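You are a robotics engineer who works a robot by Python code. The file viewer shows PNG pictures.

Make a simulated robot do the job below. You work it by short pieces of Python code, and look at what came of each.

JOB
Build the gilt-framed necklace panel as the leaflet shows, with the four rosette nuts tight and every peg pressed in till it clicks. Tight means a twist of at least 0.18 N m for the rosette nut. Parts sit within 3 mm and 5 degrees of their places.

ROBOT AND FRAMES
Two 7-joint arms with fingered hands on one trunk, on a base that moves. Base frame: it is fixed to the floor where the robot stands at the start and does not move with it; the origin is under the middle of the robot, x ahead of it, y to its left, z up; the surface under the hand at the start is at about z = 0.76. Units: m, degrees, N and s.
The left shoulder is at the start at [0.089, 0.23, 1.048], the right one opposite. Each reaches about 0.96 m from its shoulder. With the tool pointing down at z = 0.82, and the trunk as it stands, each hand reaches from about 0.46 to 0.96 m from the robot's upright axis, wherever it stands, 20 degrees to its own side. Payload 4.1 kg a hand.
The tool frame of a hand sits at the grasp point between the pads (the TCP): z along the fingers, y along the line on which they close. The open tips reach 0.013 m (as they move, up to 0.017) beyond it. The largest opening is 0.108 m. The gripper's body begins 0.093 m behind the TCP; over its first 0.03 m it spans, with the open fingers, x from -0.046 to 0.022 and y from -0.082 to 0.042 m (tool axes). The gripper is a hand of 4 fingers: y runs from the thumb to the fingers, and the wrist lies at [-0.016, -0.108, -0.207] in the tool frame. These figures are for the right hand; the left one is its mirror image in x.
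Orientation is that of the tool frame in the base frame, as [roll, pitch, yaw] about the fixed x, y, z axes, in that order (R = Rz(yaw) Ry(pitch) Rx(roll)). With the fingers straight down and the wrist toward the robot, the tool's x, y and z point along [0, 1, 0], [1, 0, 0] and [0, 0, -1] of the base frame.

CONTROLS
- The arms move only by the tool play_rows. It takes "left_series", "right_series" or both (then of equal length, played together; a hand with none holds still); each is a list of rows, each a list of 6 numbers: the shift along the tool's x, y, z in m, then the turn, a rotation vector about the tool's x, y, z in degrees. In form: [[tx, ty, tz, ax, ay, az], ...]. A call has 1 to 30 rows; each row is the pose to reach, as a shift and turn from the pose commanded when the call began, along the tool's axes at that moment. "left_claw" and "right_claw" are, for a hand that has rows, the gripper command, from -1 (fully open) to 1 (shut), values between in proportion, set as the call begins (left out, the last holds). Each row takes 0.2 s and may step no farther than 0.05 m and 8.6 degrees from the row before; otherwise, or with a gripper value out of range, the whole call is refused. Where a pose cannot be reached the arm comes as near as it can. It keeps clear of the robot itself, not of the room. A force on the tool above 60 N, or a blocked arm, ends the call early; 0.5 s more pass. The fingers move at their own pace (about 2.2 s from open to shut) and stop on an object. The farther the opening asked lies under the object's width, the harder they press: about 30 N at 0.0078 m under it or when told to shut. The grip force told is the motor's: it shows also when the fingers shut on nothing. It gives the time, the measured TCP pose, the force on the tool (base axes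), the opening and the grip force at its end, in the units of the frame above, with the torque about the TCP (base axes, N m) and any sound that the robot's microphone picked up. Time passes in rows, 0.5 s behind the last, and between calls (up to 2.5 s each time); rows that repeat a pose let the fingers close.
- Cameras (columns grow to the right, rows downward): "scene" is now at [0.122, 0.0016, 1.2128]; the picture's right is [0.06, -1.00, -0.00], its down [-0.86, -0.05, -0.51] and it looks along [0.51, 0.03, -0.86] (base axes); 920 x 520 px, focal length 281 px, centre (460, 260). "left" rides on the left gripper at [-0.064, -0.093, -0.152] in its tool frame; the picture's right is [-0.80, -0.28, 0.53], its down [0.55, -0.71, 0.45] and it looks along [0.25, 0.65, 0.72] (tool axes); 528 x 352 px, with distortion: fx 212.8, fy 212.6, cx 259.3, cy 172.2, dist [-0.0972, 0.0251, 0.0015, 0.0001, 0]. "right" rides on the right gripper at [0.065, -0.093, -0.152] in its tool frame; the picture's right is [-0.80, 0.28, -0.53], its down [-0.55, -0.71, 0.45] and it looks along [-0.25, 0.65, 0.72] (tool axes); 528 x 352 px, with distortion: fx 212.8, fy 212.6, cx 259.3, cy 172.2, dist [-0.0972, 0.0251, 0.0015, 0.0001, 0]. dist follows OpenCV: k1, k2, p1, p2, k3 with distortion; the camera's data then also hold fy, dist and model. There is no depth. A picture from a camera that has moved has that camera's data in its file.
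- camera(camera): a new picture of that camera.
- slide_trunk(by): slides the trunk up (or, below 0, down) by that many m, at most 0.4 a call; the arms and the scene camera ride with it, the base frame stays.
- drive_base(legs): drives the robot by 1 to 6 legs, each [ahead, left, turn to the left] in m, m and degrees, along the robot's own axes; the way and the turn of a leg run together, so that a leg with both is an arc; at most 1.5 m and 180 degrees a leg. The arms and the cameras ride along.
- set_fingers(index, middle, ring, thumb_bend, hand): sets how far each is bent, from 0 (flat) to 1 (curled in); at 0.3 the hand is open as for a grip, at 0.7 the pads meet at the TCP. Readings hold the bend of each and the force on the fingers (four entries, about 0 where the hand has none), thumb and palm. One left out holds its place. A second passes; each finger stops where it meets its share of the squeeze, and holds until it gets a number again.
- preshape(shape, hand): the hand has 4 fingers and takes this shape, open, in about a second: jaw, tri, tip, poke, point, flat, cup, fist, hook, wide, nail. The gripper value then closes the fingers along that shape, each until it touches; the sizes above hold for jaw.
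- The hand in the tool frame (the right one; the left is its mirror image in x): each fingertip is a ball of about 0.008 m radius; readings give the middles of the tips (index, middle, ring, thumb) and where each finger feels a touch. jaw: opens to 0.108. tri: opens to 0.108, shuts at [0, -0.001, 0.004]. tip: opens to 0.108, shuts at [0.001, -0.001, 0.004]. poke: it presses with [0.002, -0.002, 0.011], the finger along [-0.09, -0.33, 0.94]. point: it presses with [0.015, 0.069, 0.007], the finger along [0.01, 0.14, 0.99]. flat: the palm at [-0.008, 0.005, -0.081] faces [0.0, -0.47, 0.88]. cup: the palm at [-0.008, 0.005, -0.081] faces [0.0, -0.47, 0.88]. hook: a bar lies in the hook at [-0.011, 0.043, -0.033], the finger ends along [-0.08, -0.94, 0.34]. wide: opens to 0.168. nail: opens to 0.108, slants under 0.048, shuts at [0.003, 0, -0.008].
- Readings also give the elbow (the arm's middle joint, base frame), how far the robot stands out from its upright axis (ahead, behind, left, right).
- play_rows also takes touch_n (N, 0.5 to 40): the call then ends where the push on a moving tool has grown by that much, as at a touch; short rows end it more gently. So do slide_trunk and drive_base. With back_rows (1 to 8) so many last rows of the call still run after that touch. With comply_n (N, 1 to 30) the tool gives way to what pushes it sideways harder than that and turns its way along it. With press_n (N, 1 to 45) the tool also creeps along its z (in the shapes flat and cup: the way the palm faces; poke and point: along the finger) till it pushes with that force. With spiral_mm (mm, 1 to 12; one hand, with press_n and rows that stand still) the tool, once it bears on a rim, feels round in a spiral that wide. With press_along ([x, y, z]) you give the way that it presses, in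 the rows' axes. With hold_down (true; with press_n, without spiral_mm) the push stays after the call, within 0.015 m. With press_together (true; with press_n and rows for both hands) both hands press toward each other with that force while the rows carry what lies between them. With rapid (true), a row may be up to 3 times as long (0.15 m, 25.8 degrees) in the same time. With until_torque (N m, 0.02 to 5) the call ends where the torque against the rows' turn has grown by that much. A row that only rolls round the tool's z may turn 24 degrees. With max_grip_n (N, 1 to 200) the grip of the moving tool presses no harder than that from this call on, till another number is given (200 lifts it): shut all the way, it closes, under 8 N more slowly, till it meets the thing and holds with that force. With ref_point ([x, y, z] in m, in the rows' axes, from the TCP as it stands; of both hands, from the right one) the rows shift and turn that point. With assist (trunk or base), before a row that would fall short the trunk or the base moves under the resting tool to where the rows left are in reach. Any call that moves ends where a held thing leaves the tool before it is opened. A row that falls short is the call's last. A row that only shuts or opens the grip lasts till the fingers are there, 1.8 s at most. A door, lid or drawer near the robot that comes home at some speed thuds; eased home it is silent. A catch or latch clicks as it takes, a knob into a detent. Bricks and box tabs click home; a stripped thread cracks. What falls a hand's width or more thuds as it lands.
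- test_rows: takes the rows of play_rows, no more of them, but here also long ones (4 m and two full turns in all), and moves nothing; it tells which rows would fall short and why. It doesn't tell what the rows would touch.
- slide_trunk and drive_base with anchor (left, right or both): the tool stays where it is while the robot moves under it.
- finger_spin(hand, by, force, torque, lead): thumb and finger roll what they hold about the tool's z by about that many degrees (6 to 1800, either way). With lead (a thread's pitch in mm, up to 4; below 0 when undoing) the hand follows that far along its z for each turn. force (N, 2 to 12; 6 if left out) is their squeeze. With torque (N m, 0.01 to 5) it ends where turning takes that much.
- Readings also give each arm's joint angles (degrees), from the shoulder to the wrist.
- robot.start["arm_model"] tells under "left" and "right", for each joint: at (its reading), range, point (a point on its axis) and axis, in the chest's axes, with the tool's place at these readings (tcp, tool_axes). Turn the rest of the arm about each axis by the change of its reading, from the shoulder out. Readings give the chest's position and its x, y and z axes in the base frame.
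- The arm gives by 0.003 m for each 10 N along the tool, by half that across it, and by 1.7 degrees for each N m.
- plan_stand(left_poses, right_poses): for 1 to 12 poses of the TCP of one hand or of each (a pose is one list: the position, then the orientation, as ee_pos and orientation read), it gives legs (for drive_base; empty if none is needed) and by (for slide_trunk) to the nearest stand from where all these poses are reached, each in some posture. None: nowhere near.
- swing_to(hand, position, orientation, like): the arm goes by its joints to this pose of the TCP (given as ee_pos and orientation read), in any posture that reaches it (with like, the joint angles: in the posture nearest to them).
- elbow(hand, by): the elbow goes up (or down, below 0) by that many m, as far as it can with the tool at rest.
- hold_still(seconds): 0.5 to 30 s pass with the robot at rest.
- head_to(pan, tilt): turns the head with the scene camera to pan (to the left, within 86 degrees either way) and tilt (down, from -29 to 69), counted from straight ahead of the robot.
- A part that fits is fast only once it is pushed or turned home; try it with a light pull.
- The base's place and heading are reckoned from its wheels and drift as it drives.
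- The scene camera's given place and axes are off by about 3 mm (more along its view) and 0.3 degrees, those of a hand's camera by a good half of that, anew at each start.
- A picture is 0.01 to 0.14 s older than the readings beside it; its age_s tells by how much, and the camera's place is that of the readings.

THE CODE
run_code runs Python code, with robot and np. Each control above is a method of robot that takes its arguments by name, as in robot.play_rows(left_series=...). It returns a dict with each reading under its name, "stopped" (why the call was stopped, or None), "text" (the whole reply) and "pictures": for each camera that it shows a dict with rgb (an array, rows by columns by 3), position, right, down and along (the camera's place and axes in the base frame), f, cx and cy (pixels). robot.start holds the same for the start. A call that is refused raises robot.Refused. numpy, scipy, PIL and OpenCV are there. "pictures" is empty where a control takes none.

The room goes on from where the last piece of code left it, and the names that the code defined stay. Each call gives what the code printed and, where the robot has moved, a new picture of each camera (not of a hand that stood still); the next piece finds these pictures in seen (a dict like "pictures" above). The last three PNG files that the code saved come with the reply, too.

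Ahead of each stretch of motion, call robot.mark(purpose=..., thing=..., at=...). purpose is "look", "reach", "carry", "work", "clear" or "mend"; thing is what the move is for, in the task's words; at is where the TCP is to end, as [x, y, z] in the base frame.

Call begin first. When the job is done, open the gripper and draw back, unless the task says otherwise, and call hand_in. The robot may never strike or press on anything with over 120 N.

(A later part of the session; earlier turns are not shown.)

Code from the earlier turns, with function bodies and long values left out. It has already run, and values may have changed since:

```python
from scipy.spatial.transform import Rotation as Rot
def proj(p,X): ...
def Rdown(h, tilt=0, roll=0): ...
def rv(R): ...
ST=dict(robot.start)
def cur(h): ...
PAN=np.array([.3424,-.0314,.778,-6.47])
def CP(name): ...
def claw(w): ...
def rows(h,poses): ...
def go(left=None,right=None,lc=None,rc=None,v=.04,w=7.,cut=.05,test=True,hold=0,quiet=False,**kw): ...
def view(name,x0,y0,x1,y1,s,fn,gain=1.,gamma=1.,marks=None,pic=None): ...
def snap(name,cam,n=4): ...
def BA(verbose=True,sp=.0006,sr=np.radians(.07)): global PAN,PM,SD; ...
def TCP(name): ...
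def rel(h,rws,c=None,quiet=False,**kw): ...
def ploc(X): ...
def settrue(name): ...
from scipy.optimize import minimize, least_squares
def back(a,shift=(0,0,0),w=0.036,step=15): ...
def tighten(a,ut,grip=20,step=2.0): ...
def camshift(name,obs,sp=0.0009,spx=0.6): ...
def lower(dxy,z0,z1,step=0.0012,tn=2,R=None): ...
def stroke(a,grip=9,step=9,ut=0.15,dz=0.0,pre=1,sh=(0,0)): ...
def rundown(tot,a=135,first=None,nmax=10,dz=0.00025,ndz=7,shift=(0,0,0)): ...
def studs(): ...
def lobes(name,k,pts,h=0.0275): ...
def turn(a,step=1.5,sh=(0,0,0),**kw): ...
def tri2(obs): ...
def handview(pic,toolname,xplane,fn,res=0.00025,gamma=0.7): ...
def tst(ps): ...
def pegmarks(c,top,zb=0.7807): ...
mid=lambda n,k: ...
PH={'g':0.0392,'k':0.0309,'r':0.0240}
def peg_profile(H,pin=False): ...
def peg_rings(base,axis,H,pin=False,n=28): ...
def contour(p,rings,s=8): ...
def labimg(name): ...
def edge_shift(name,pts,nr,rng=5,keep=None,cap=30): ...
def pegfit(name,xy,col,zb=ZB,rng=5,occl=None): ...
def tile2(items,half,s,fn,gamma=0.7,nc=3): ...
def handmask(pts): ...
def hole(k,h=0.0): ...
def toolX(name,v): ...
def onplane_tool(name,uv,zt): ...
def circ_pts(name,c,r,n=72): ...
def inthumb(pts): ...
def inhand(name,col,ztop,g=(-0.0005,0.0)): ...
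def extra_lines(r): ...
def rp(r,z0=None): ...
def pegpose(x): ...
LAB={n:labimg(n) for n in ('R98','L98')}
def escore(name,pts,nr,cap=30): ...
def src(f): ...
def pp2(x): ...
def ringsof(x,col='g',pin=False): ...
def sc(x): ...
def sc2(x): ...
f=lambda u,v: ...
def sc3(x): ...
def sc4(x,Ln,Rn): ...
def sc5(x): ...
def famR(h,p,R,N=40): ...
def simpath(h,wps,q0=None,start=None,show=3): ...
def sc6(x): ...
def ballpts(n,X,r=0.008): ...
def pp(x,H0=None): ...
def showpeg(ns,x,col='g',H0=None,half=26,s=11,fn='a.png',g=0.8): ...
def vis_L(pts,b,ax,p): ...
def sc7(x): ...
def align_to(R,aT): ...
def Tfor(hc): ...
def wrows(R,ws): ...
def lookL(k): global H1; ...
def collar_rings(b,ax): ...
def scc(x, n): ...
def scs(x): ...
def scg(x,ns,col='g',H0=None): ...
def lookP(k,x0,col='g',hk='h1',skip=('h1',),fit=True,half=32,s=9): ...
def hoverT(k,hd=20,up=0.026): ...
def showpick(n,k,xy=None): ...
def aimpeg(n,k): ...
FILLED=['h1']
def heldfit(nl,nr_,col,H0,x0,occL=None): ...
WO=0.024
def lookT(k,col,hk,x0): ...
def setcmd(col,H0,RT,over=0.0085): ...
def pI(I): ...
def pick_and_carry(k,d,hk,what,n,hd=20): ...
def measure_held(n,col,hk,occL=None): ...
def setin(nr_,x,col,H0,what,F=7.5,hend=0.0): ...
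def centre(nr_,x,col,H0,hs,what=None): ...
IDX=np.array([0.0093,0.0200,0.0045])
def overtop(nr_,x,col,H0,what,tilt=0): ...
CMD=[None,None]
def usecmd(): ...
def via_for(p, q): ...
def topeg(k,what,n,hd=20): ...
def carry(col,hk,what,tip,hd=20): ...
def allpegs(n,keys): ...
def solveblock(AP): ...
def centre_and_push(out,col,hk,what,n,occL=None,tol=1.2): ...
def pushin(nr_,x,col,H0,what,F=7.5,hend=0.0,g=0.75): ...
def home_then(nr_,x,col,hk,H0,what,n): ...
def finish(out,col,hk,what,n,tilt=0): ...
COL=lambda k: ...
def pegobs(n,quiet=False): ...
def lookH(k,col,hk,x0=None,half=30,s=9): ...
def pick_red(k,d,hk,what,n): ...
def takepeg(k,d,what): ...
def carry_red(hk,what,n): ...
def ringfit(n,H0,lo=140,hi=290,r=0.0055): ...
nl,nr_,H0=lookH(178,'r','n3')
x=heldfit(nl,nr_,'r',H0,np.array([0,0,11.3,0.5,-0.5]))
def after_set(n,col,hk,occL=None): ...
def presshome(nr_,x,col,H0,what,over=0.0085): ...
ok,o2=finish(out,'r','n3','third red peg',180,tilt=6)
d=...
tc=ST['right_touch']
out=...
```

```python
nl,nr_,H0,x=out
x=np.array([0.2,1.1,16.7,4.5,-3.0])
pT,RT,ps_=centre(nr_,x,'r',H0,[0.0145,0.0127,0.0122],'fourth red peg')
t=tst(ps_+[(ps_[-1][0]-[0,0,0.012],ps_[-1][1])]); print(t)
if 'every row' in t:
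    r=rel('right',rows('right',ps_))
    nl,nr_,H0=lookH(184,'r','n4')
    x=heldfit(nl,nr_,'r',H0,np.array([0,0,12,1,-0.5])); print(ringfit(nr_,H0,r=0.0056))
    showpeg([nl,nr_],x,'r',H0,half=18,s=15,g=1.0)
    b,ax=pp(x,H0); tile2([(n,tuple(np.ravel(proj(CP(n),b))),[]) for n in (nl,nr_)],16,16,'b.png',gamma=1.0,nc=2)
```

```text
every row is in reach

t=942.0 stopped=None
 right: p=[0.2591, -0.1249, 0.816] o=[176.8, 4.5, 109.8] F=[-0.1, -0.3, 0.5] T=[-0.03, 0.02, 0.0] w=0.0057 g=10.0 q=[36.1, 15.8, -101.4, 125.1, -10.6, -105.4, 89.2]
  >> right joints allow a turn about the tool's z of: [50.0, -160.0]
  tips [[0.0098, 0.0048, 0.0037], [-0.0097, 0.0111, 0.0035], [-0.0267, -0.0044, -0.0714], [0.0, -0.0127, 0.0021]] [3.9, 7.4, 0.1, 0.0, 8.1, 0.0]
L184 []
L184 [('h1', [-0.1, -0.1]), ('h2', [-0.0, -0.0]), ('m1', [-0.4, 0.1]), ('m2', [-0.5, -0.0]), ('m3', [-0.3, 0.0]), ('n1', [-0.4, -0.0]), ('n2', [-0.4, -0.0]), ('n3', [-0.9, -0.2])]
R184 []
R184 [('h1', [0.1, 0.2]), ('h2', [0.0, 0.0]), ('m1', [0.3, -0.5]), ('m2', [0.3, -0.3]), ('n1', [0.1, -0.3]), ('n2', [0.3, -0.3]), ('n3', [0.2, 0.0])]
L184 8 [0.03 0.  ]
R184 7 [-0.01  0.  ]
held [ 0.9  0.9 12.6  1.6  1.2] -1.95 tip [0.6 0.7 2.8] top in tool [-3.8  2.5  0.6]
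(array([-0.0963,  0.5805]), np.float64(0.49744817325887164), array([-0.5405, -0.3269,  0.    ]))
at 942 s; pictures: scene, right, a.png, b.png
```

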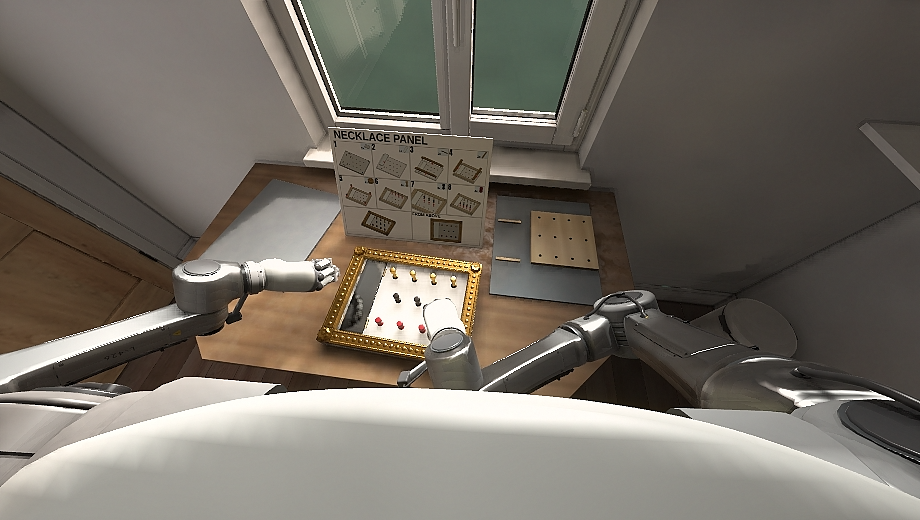

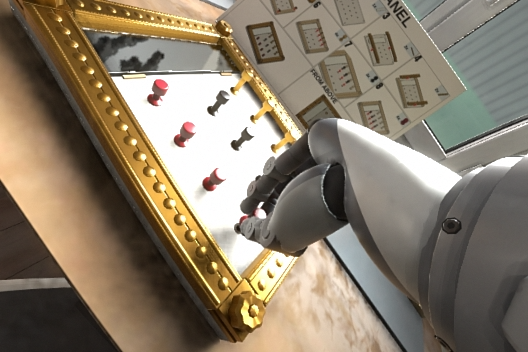

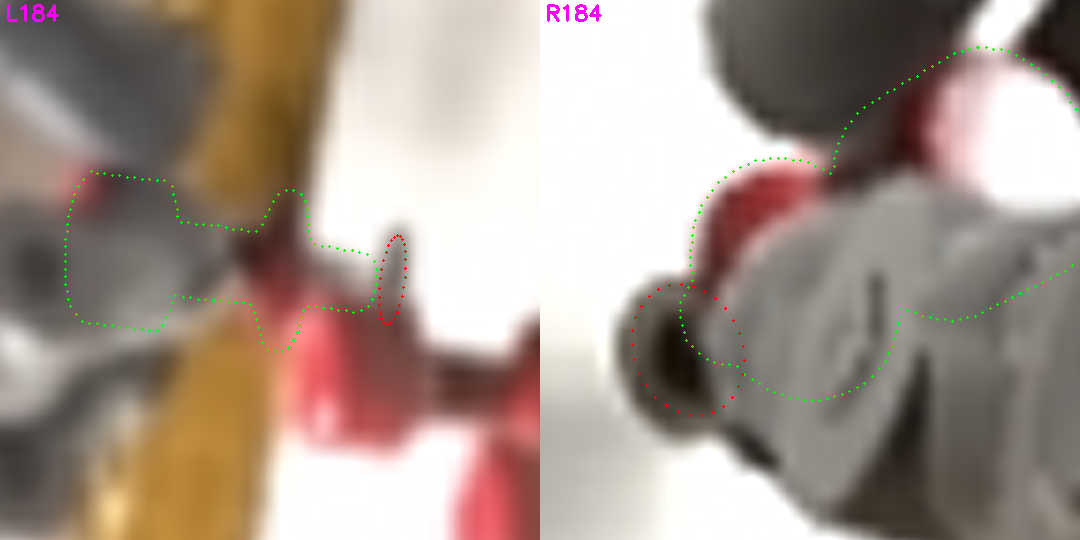

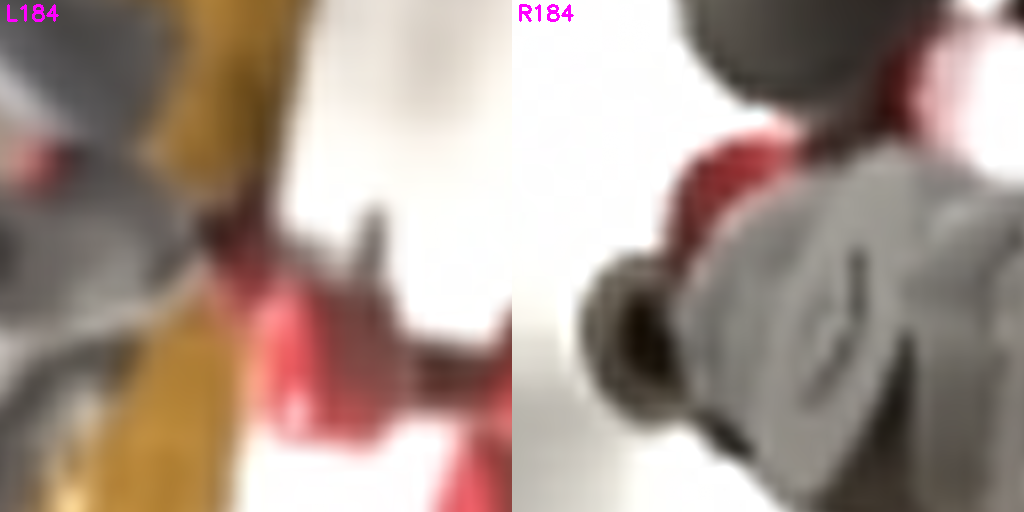

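```python
x=np.array([0.75,0.9,12.6,0,0])
r=pushin(nr_,x,'r',H0,'fourth red peg',g=0.9)
out=after_set(185,'r','n4')
```

```text
t=943.9 stopped=stopped in row 7 (right hand): the force on the tool changed by as much as was asked; the commanded pose now lies on the row's line, as far along as the tool got
 right: p=[0.2584, -0.1267, 0.8113] o=[177.0, 4.5, 109.9] F=[-0.6, 0.4, -0.4] T=[0.0, 0.01, 0.01] w=0.0054 g=10.7 q=[35.7, 16.0, -101.6, 124.7, -11.0, -104.8, 89.2]
  >> right joints allow a turn about the tool's z of: [50.0, -160.0]
  >> stopped in row 7 (right hand): the force on the tool changed by as much as was asked; the commanded pose now lies on the row's line, as far along as the tool got
  tips [[0.0098, 0.0048, 0.0037], [-0.0097, 0.0111, 0.0035], [-0.0267, -0.0044, -0.0714], [0.0, -0.0127, 0.0021]] [4.8, 7.4, 0.0, 0.1, 8.3, 0.0]
[[0.0037, 0.0039, 0.0037], [-0.0065, 0.007, 0.0041], None, [-0.0016, -0.0055, 0.003]]
L185 []
L185 [('h1', [-0.1, -0.2]), ('h2', [-0.1, -0.1]), ('m1', [-0.5, -0.0]), ('m2', [-0.5, -0.1]), ('m3', [-0.4, -0.0]), ('n1', [-0.4, -0.1]), ('n2', [-0.5, -0.1]), ('n3', [-0.9, -0.3])]
R185 []
R185 [('h1', [-0.3, 0.1]), ('h2', [-0.4, -0.3]), ('m1', [0.1, -0.6]), ('m2', [-0.1, -0.6]), ('n1', [0.1, -0.5]), ('n2', [0.2, -0.8]), ('n3', [0.2, -0.8])]
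L185 8 [0.03 0.01]
R185 7 [0.03 0.01]
collar height by the hand 8.4
held [-0.5  0.3  8.4  2.7 -1. ] -1.92 tip [-1.   0.5 -1.4] top in tool [-4.   1.8  0.4]
at 944 s; pictures: scene, right, a.png
```

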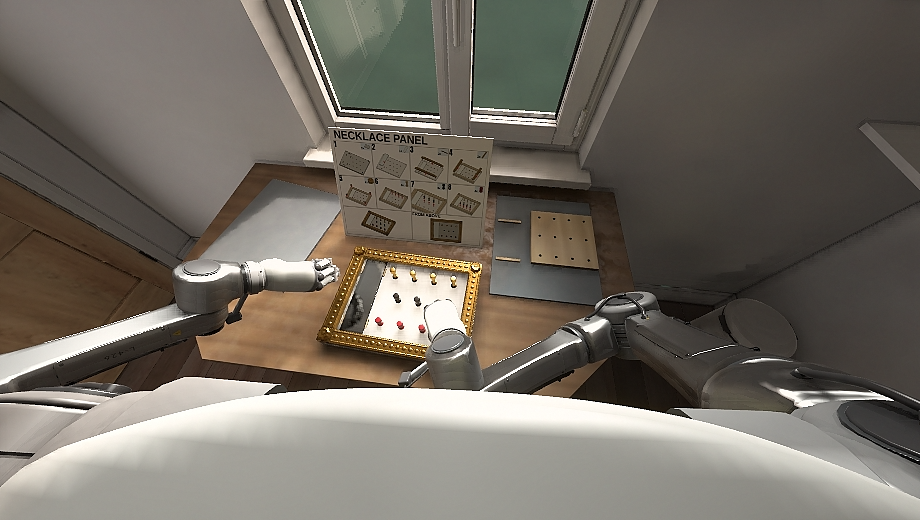

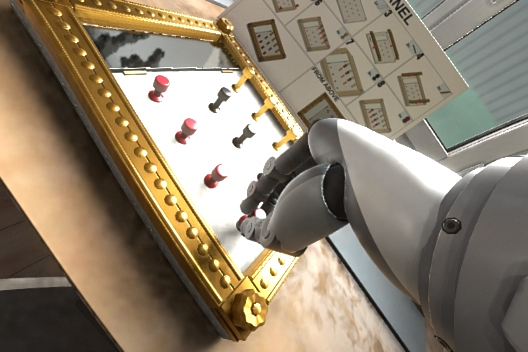

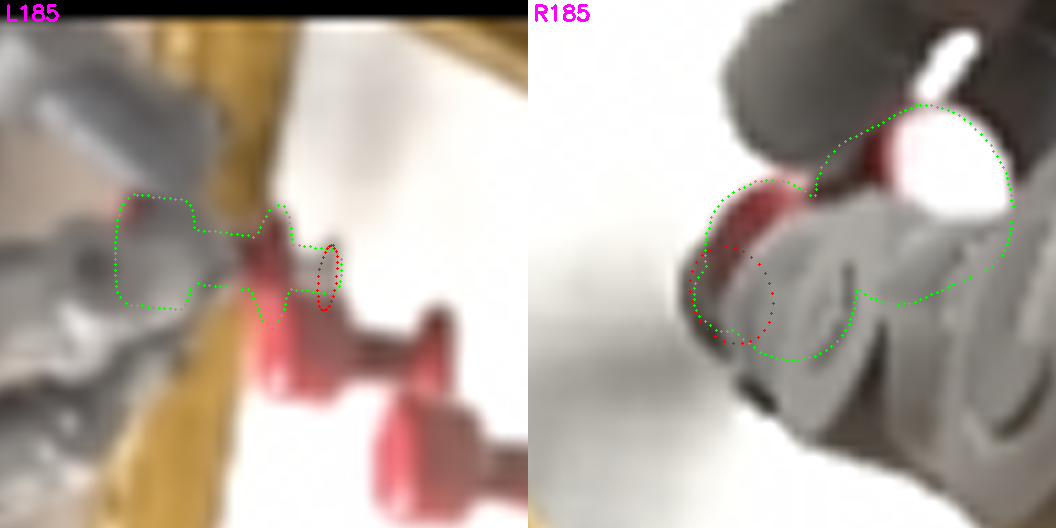

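```python
nl,nr_,H0,x=out
pT,RT=settrue(nr_)
r=rel('right',wrows(RT,[[0.0002,-0.0001,-0.0012],[0.0003,-0.0002,-0.0024]]+[[0.0003,-0.0002,-0.0028]]*4))
print(ST['right_mean force'],ST['right_touch'])
out=after_set(186,'r','n4'); print(ringfit('R186',hole('n4'),r=0.0056,lo=160,hi=260))
```

```text
t=945.6 stopped=None
 right: p=[0.2584, -0.127, 0.8108] o=[177.0, 4.5, 109.9] F=[-1.0, -0.4, 2.8] T=[0.03, 0.01, -0.01] w=0.0057 g=10.5 q=[35.6, 16.1, -101.6, 124.4, -11.1, -104.3, 89.3]
  >> right joints allow a turn about the tool's z of: [50.0, -170.0]
  tips [[0.0098, 0.0048, 0.0037], [-0.009, 0.01, 0.0037], [-0.0267, -0.0044, -0.0714], [0.0003, -0.0133, 0.0029]] [6.0, 9.5, 0.0, 0.0, 9.3, 0.0]
[-1.02, 0.68, 2.94] [[0.0038, 0.0037, 0.0039], [-0.0056, 0.0063, 0.0034], None, [-0.0007, -0.0075, 0.0033]]
L186 []
L186 [('h1', [-0.0, -0.2]), ('h2', [0.0, -0.1]), ('h3', [0.2, 0.0]), ('m1', [-0.4, -0.0]), ('m2', [-0.5, -0.1]), ('m3', [-0.4, -0.1]), ('n1', [-0.4, -0.1]), ('n2', [-0.4, -0.1]), ('n3', [-0.8, -0.3])]
R186 []
R186 [('h1', [0.1, 0.3]), ('h2', [0.0, 0.0]), ('m1', [0.4, -0.3]), ('m2', [0.4, -0.2]), ('n1', [0.4, -0.2]), ('n2', [0.5, -0.3]), ('n3', [0.5, -0.1])]
L186 9 [0.01 0.01]
R186 7 [-0. -0.]
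collar height by the hand 6.8
held [-0.   0.1  7.1  0.8 -0. ] -1.9 tip [-0.1  0.1 -2.7] top in tool [-3.7  1.3  0. ]
(array([-0.262 ,  0.1296]), np.float64(0.33895146912897134), array([-0.3445,  0.1118,  0.    ]))
at 946 s; pictures: scene, a.png
```

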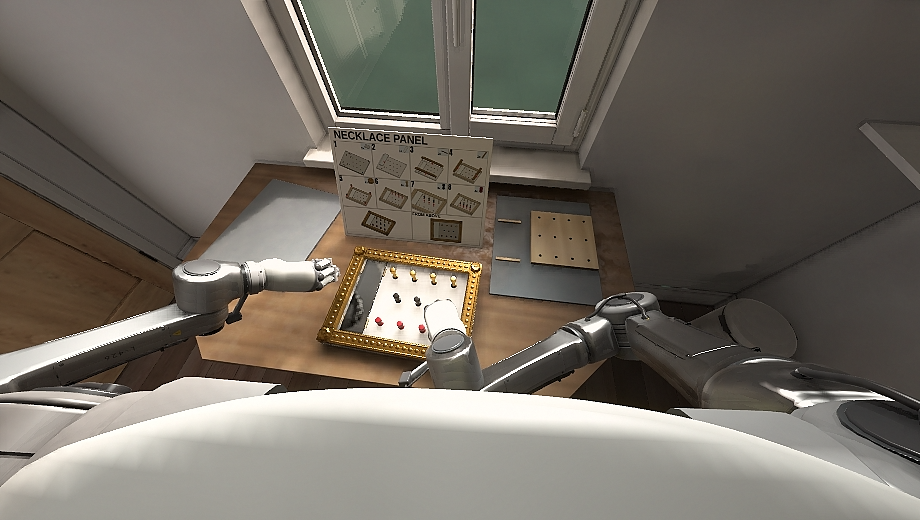

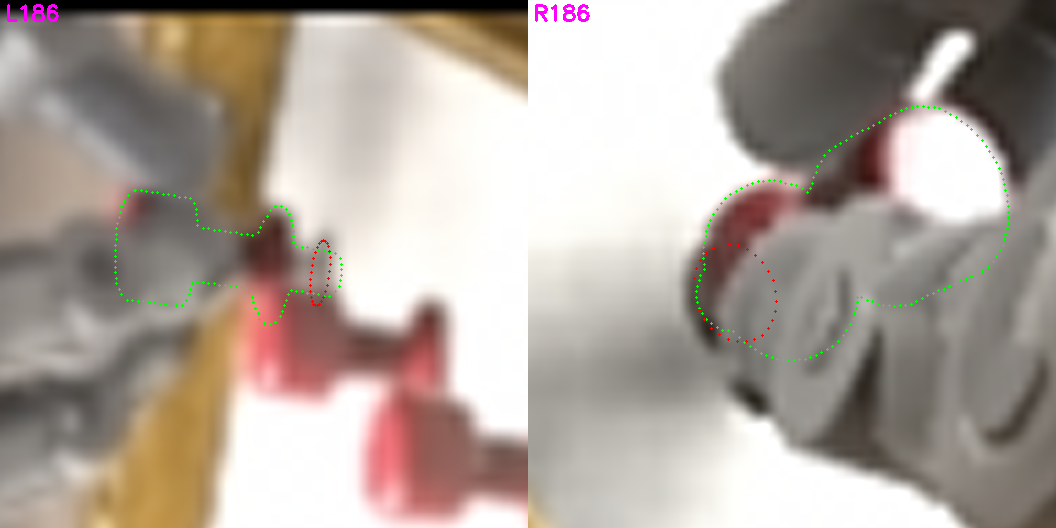

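```python
nl,nr_,H0,x=out
pT,RT=settrue(nr_)
r=rel('right',wrows(RT,[[-0.0004,0.0002,-0.001*i] for i in (1,2,3,4,4.8,4.8)]),touch_n=5)
print(ST['right_mean force'],ST['right_touch'])
out=after_set(187,'r','n4')
```

```text
t=947.3 stopped=None
 right: p=[0.2582, -0.1267, 0.8078] o=[176.8, 4.3, 109.9] F=[-0.9, -0.2, 7.4] T=[0.03, 0.02, 0.01] w=0.0057 g=10.6 q=[35.4, 16.3, -101.8, 124.0, -11.4, -103.8, 89.4]
  >> right joints allow a turn about the tool's z of: [50.0, -170.0]
  tips [[0.009, 0.0035, 0.0037], [-0.01, 0.0101, 0.0045], [-0.0267, -0.0044, -0.0714], [0.0003, -0.0133, 0.0029]] [5.0, 8.0, 0.0, 0.0, 9.4, 0.0]
[-1.02, 0.68, 2.94] [[0.0036, 0.0025, 0.0041], [-0.0069, 0.0058, 0.0047], None, [-0.0005, -0.0075, 0.0034]]
L187 []
L187 [('h1', [0.2, -0.0]), ('h2', [0.2, 0.0]), ('m1', [-0.3, 0.2]), ('m2', [-0.2, 0.1]), ('m3', [-0.1, 0.2]), ('n1', [-0.2, 0.1]), ('n2', [-0.2, 0.1]), ('n3', [-0.4, -0.1])]
R187 []
R187 [('h1', [0.5, 0.6]), ('h2', [0.5, 0.4]), ('m1', [0.8, 0.2]), ('m2', [0.8, 0.2]), ('n1', [0.8, 0.2]), ('n2', [0.9, 0.2]), ('n3', [0.9, 0.5])]
L187 8 [ 0.   -0.01]
R187 7 [-0.03 -0.03]
collar height by the hand 3.8
held [-0.4  0.3  4.1  1.9 -1.6] -1.96 tip [-0.8  0.5 -5.7] top in tool [-4.4  1.7  0.1]
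at 947 s; pictures: scene, right, a.png
```

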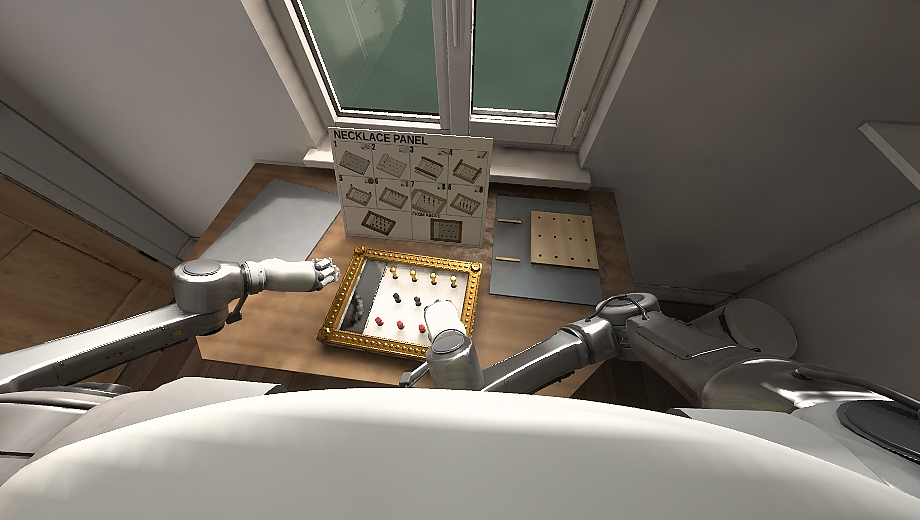

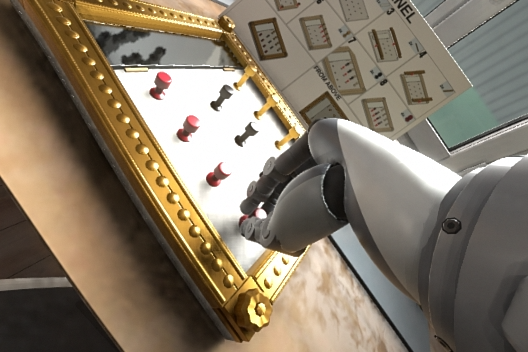

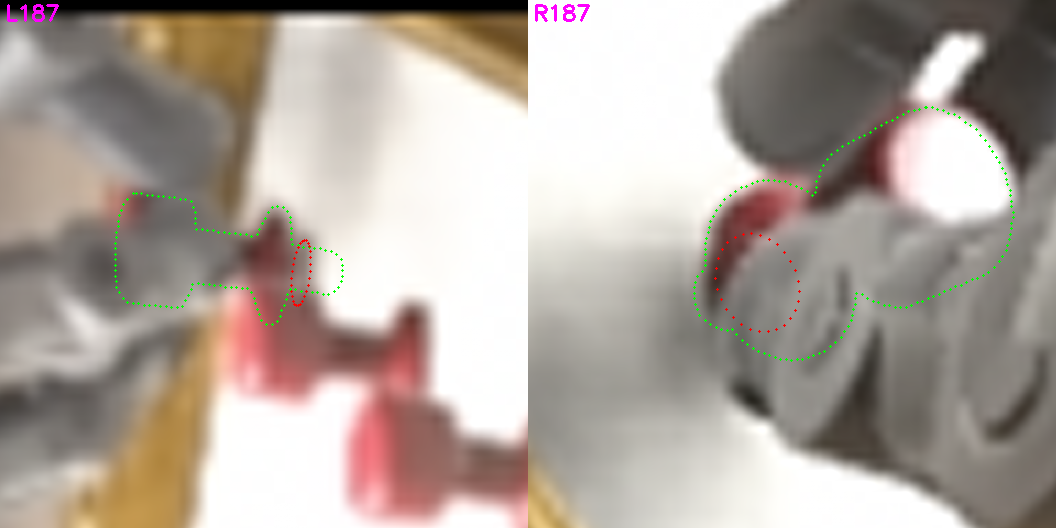

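```python
def overtop2(nr_,x,col,H0,what,tilt=0,relax=0.0):
    pT,RT=settrue(nr_); b,ax=pp(x,H0); top=b+PH[col]*ax
    Rk=Rdown(np.degrees(np.arctan2(RT[1,1],RT[0,1])),tilt)
    T=top+[0,0,0.0097+0.004]-Rk@(IDX+[0.0007,0.001,0])
    robot.mark(purpose='reach',thing='top of the '+what,at=[float(v) for v in T])
    d=T-pT; up=max(d[2],top[2]+0.0185-pT[2])
    P_=[pT-[0,0,0.0005],pT,pT+[0,0,0.005],pT+[0,0,up*0.75],pT+[d[0]*0.12,d[1]*0.12,up+0.001],pT+[d[0]*0.5,d[1]*0.5,max(up,d[2])+0.002],pT+[d[0]*0.88,d[1]*0.88,d[2]+0.001],T]
    Rs=[Rot.from_rotvec(f*rv(Rk@RT.T)).as_matrix()@RT for f in (0,0,0,0,0.15,0.5,0.88,1)]
    ps_=[(p+[0,0,relax],R) for p,R in zip(P_,Rs)]
    t=tst(ps_)
    if 'every row' not in t: print(t); return None
    return rel('right',rows('right',ps_),c=claw(WO))
nl,nr_,H0,x=out; x=np.array([-0.2,0.1,4.4,1,-0.8])
r=overtop2(nr_,x,'r',H0,'fourth red peg',tilt=8,relax=0.003)
nl,nr_,H0,x=lookT(188,'r','n4',x)
pT,RT=TCP(nr_); print('tips in panel frame',[np.round(ploc(pT+RT@np.array(t))*1000) for t in ST['right_fingertips']])
```

```text
t=949.4 stopped=None
 right: p=[0.2465, -0.1476, 0.83] o=[-172.0, 0.1, 109.9] F=[0.4, 0.7, 0.2] T=[-0.01, 0.01, -0.02] w=0.0234 g=0.0 q=[33.8, 19.6, -93.2, 132.3, 1.8, -105.2, 86.0]
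  >> right joints allow a turn about the tool's z of: [10.0, -100.0]
  tips [[0.0088, 0.0189, 0.0052], [-0.0103, 0.0203, 0.0041], [-0.0276, -0.0077, -0.0603], [-0.0005, -0.0207, 0.0024]] [0.1, 0.0, 0.0, 0.0, 0.0, 0.1]
L188 []
L188 [('h1', [0.2, -0.0]), ('h2', [0.2, -0.0]), ('h3', [0.2, 0.3]), ('m1', [-0.2, 0.2]), ('m2', [-0.2, 0.2]), ('m3', [-0.1, 0.2]), ('n1', [-0.1, 0.1]), ('n2', [-0.1, 0.2]), ('n3', [-0.4, -0.0])]
R188 []
R188 [('h1', [0.7, 0.0]), ('h2', [0.6, 0.0]), ('h3', [0.6, -0.3]), ('m1', [0.9, -0.4]), ('m2', [0.8, -0.5]), ('n1', [1.0, -0.4]), ('n2', [1.0, -0.5]), ('n3', [0.9, -0.3])]
L188 9 [-0.01 -0.01]
R188 8 [-0.04  0.01]
peg [-0.4 -0.1  5.2  0.6 -0.4] -1.43 top [-0.2 -0.3 29.2] ball [-1.1 -3.1 41.5]
tips in panel frame [array([117., -67.,  41.]), array([133., -57.,  42.]), array([157., -66., 110.]), array([143., -97.,  50.])]
at 949 s; pictures: scene, right, a.png
```

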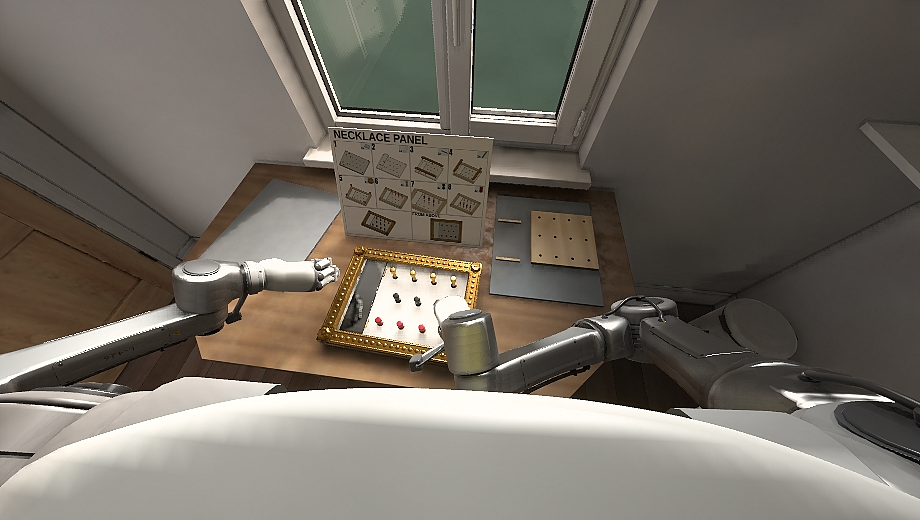

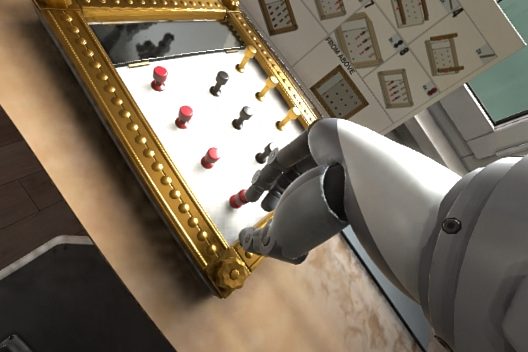

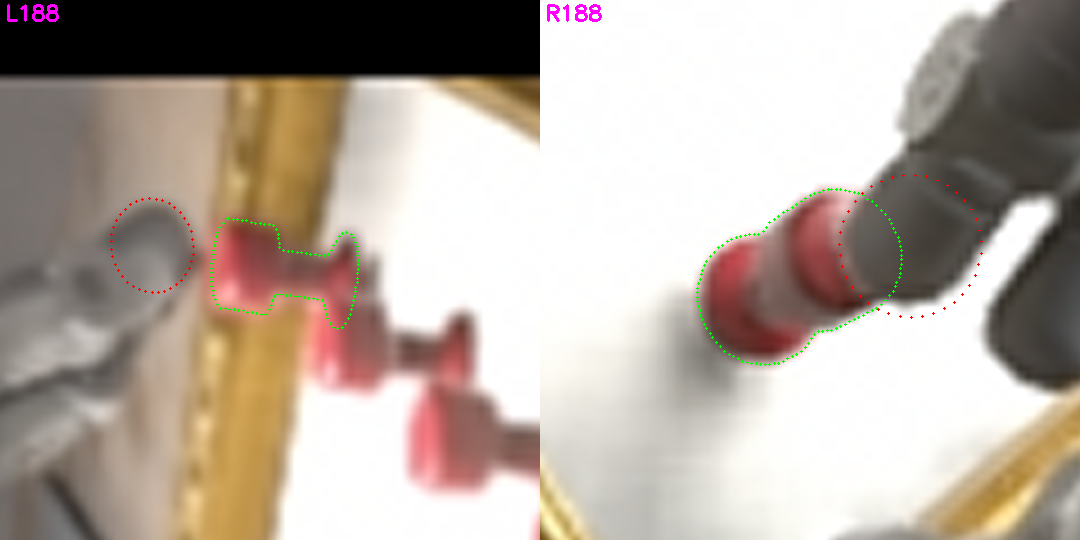

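```python
ok=home_then(nr_,x,'r','n4',H0,'fourth red peg',189); print(FILLED)
```

```text
t=952.7 stopped=None
 right: p=[0.2483, -0.1451, 0.8193] o=[-172.8, -0.3, 109.8] F=[-2.3, -2.3, 18.6] T=[0.17, -0.22, -0.01] w=0.0238 g=0.1 q=[33.7, 20.0, -94.2, 130.6, 0.6, -102.7, 86.8]
 heard: snap
  >> right joints allow a turn about the tool's z of: [10.0, -110.0]
  >> heard: snap
  tips [[0.0088, 0.0181, 0.0039], [-0.0103, 0.0203, 0.0041], [-0.0276, -0.0077, -0.0603], [-0.0005, -0.0207, 0.0024]] [18.3, 0.1, 0.0, 0.0, 0.0, 0.0]
[[0.0057, 0.0185, 0.0124], None, None, None] [-1.96, -0.87, 17.63]
L189 []
L189 [('h1', [0.1, -0.0]), ('h2', [0.0, 0.0]), ('m1', [-0.5, 0.2]), ('m2', [-0.5, 0.1]), ('m3', [-0.3, 0.2]), ('n1', [-0.5, 0.0]), ('n2', [-0.4, 0.2]), ('n3', [-0.7, -0.1])]
R189 []
R189 [('h1', [0.3, 0.7]), ('h2', [0.2, 0.7]), ('h3', [0.2, 0.2]), ('m1', [0.7, 0.0]), ('m2', [0.6, -0.0]), ('n1', [0.9, -0.1]), ('n2', [0.8, -0.1]), ('n3', [0.6, 0.1])]
L189 8 [ 0.02 -0.01]
R189 8 [-0.02 -0.03]
peg [ 0.  -0.2 -0.3  1.  -0.1] -1.4 top [ 0.4 -0.2 23.7] ball [-0.2 -0.9 33.4]
HOME
['h1', 'h2', 'h3', 'h4', 'm1', 'm2', 'm3', 'n1', 'n2', 'n3', 'n4']
at 953 s; pictures: scene, right, c.png
```

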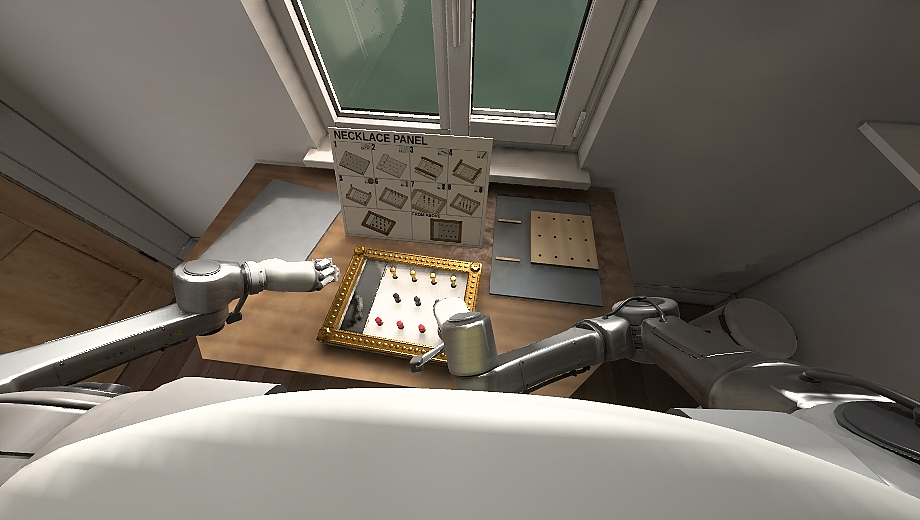

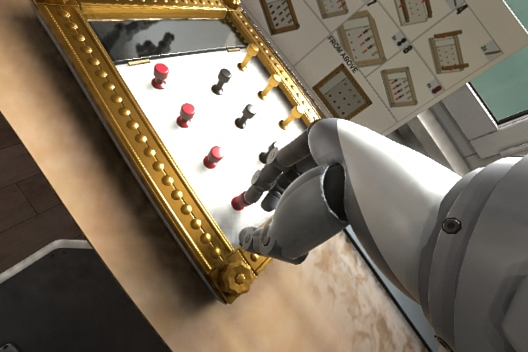

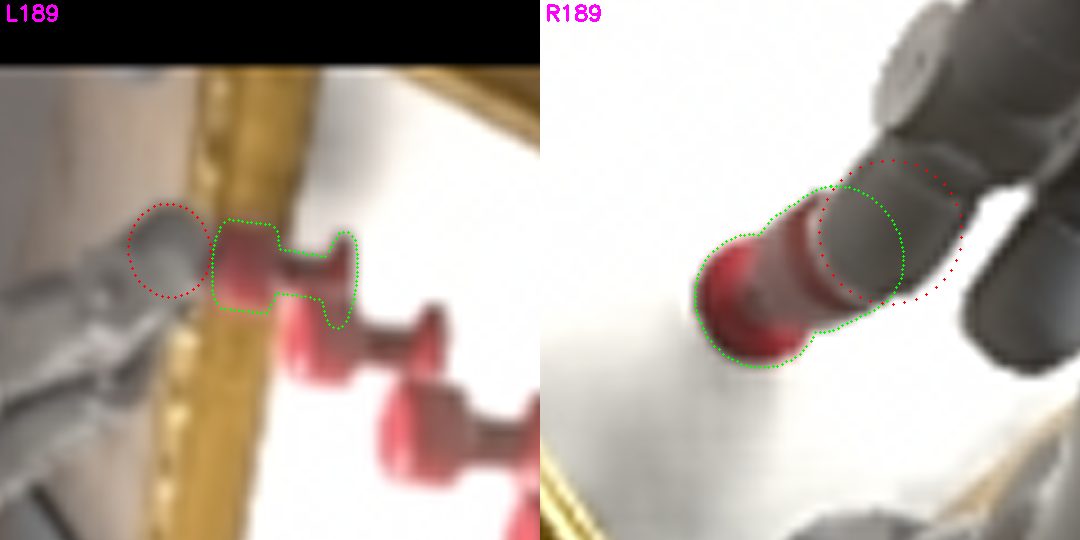

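```python
usecmd(); p,R=cur('right')
TRf=np.array([0.39,-0.32,0.93]); TLf=np.array([0.39,0.28,0.92])
robot.mark(purpose='clear',thing='necklace panel',at=[float(v) for v in TRf])
r=rel('right',wrows(R,[[0,0,0.008],[0.001,-0.001,0.022],[0.005,-0.004,0.040]]),quiet=True)
p,R=cur('right')
r=go(right=[(p+[0.04,-0.05,0.03],30),(TRf,75)],left=[(TLf,Rdown(-90,0,20))],lc=-1.0,rc=-1.0,v=0.025,w=5)
snap('L190','left',8); snap('R190','right',8); snap('S190','scene',8)
view('S190',305,235,495,380,6,'a.png',gamma=0.9)
view('S190',325,120,500,255,6,'b.png',gamma=0.8)
```

```text
t=957.2 stopped=None
 left: p=[0.3898, 0.2785, 0.9208] o=[179.8, -19.8, 0.2] F=[-1.1, 0.3, -0.1] T=[0.02, 0.01, 0.0] w=0.1058 g=0.0 q=[8.7, 97.4, -48.8, 99.9, -29.5, 40.7, 47.4]
 right: p=[0.391, -0.3191, 0.9299] o=[179.7, -0.1, 165.0] F=[-0.3, -0.8, -0.6] T=[0.01, 0.03, -0.02] w=0.1053 g=0.0 q=[19.4, 41.5, -29.8, 137.7, 61.0, -82.3, -8.9]
  >> left joints allow a turn about the tool's z of: [220.0, -360.0]
  >> right joints allow a turn about the tool's z of: [100.0, -250.0]
at 957 s; pictures: scene, right, left, a.png, b.png
```

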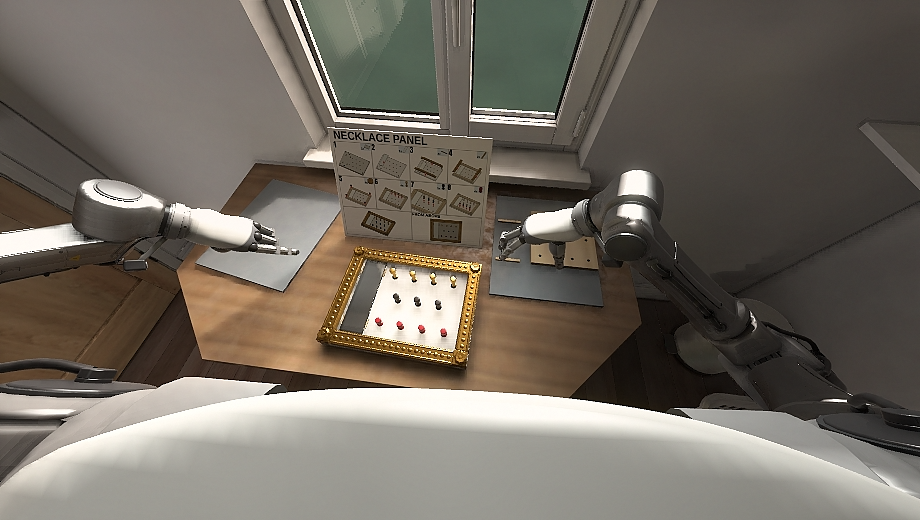

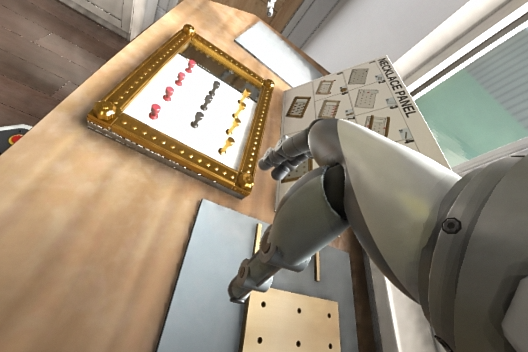

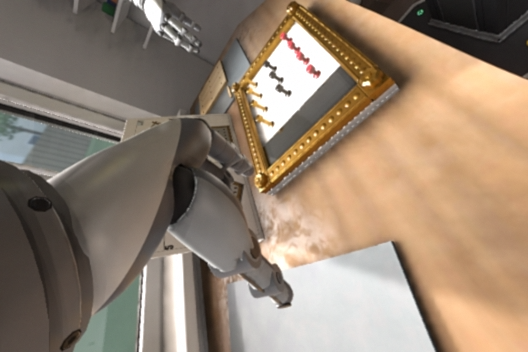

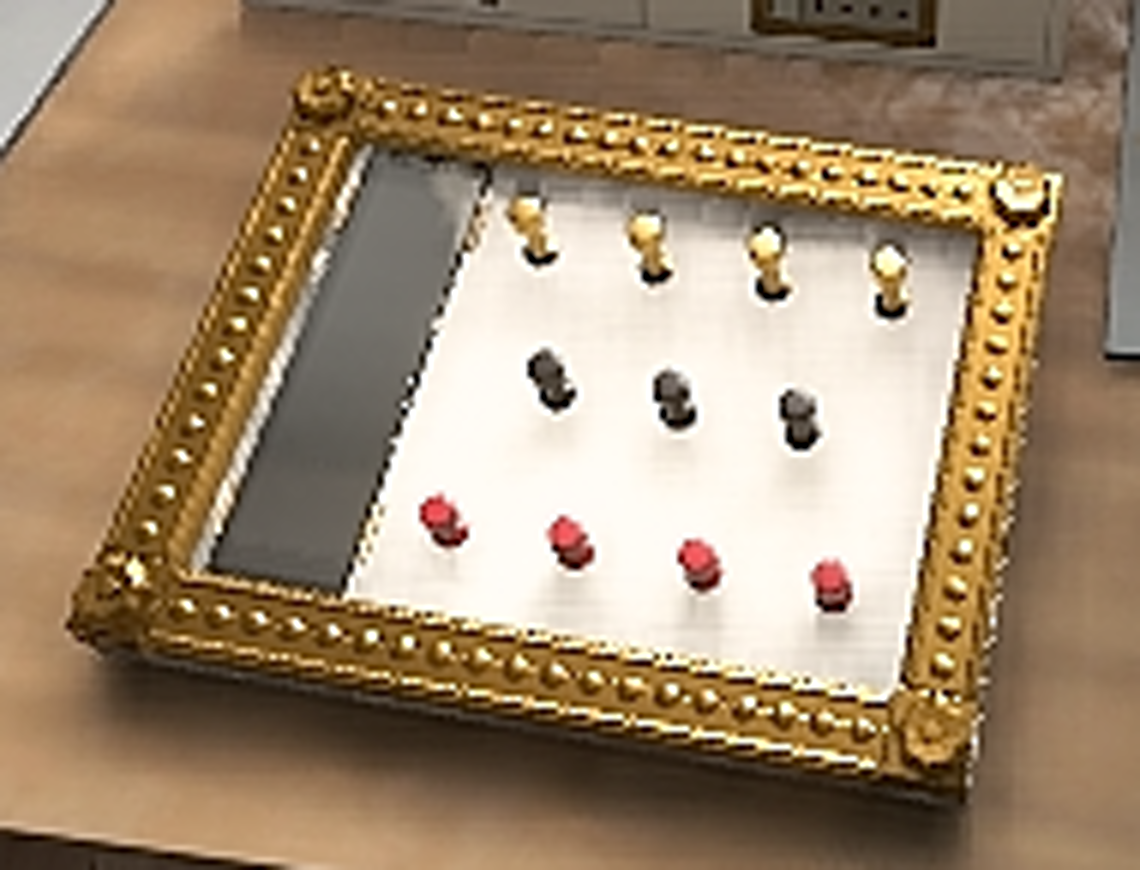

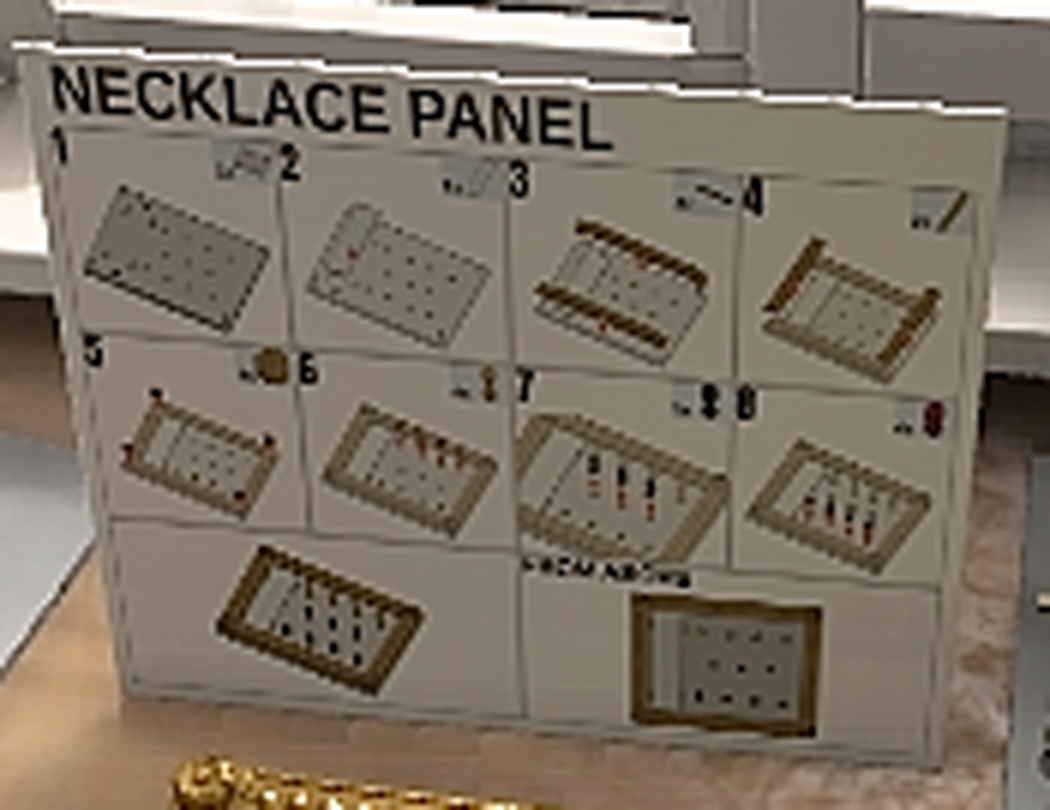

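```python
for n in ('L190','R190'): LAB[n]=labimg(n); pegobs(n,quiet=True)
BA(False); print(PAN)
for k in FILLED:
    H0=hole(k); c=COL(k)
    f=lambda v:scg(np.array([0,0,v[0],v[1],v[2]]),['L190','R190'],c,H0)
    o=minimize(f,np.zeros(3),method='Nelder-Mead',options=dict(initial_simplex=np.vstack([np.zeros(3),np.diag([1,1.5,1.5])]),maxfev=70))
    print(k,'collar mm, lean deg',np.round(o.x,1),round(o.fun,2))
def ov(n,cen,half,s): return (n,cen,[(contour(CP(n),peg_rings(hole(k),[0,0,1],PH[COL(k)]))[0][::2],(0,255,0)) for k in FILLED])
tile2([ov('R190',(195,108),0,0)],62,9,'a.png',gamma=1.0)
tile2([ov('L190',(285,85),0,0)],56,10,'b.png',gamma=1.0)
view('R125' if False else 'R140',80,0,240,90,7,'c.png',gamma=0.6)
```

```text
[ 0.3389 -0.0242  0.78   -6.402 ]
h1 collar mm, lean deg [-0.7 -0.2 -0.9] -1.55
h2 collar mm, lean deg [ 0.  -0.7  1.5] -1.6
h3 collar mm, lean deg [-0.7  1.2  1.8] -1.6
h4 collar mm, lean deg [0.1 0.6 0.1] -1.46
m1 collar mm, lean deg [0.1 0.2 1.1] -1.67
m2 collar mm, lean deg [-0.1  0.6  0.5] -1.64
m3 collar mm, lean deg [ 0.2  0.4 -0.1] -1.69
n1 collar mm, lean deg [0.1 0.2 1.5] -1.79
n2 collar mm, lean deg [ 0.1 -0.2  0.5] -1.73
n3 collar mm, lean deg [ 0.1  0.4 -1.2] -1.73
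n4 collar mm, lean deg [ 0.2  1.3 -1. ] -1.73
at 957 s; pictures: a.png, b.png, c.png
```

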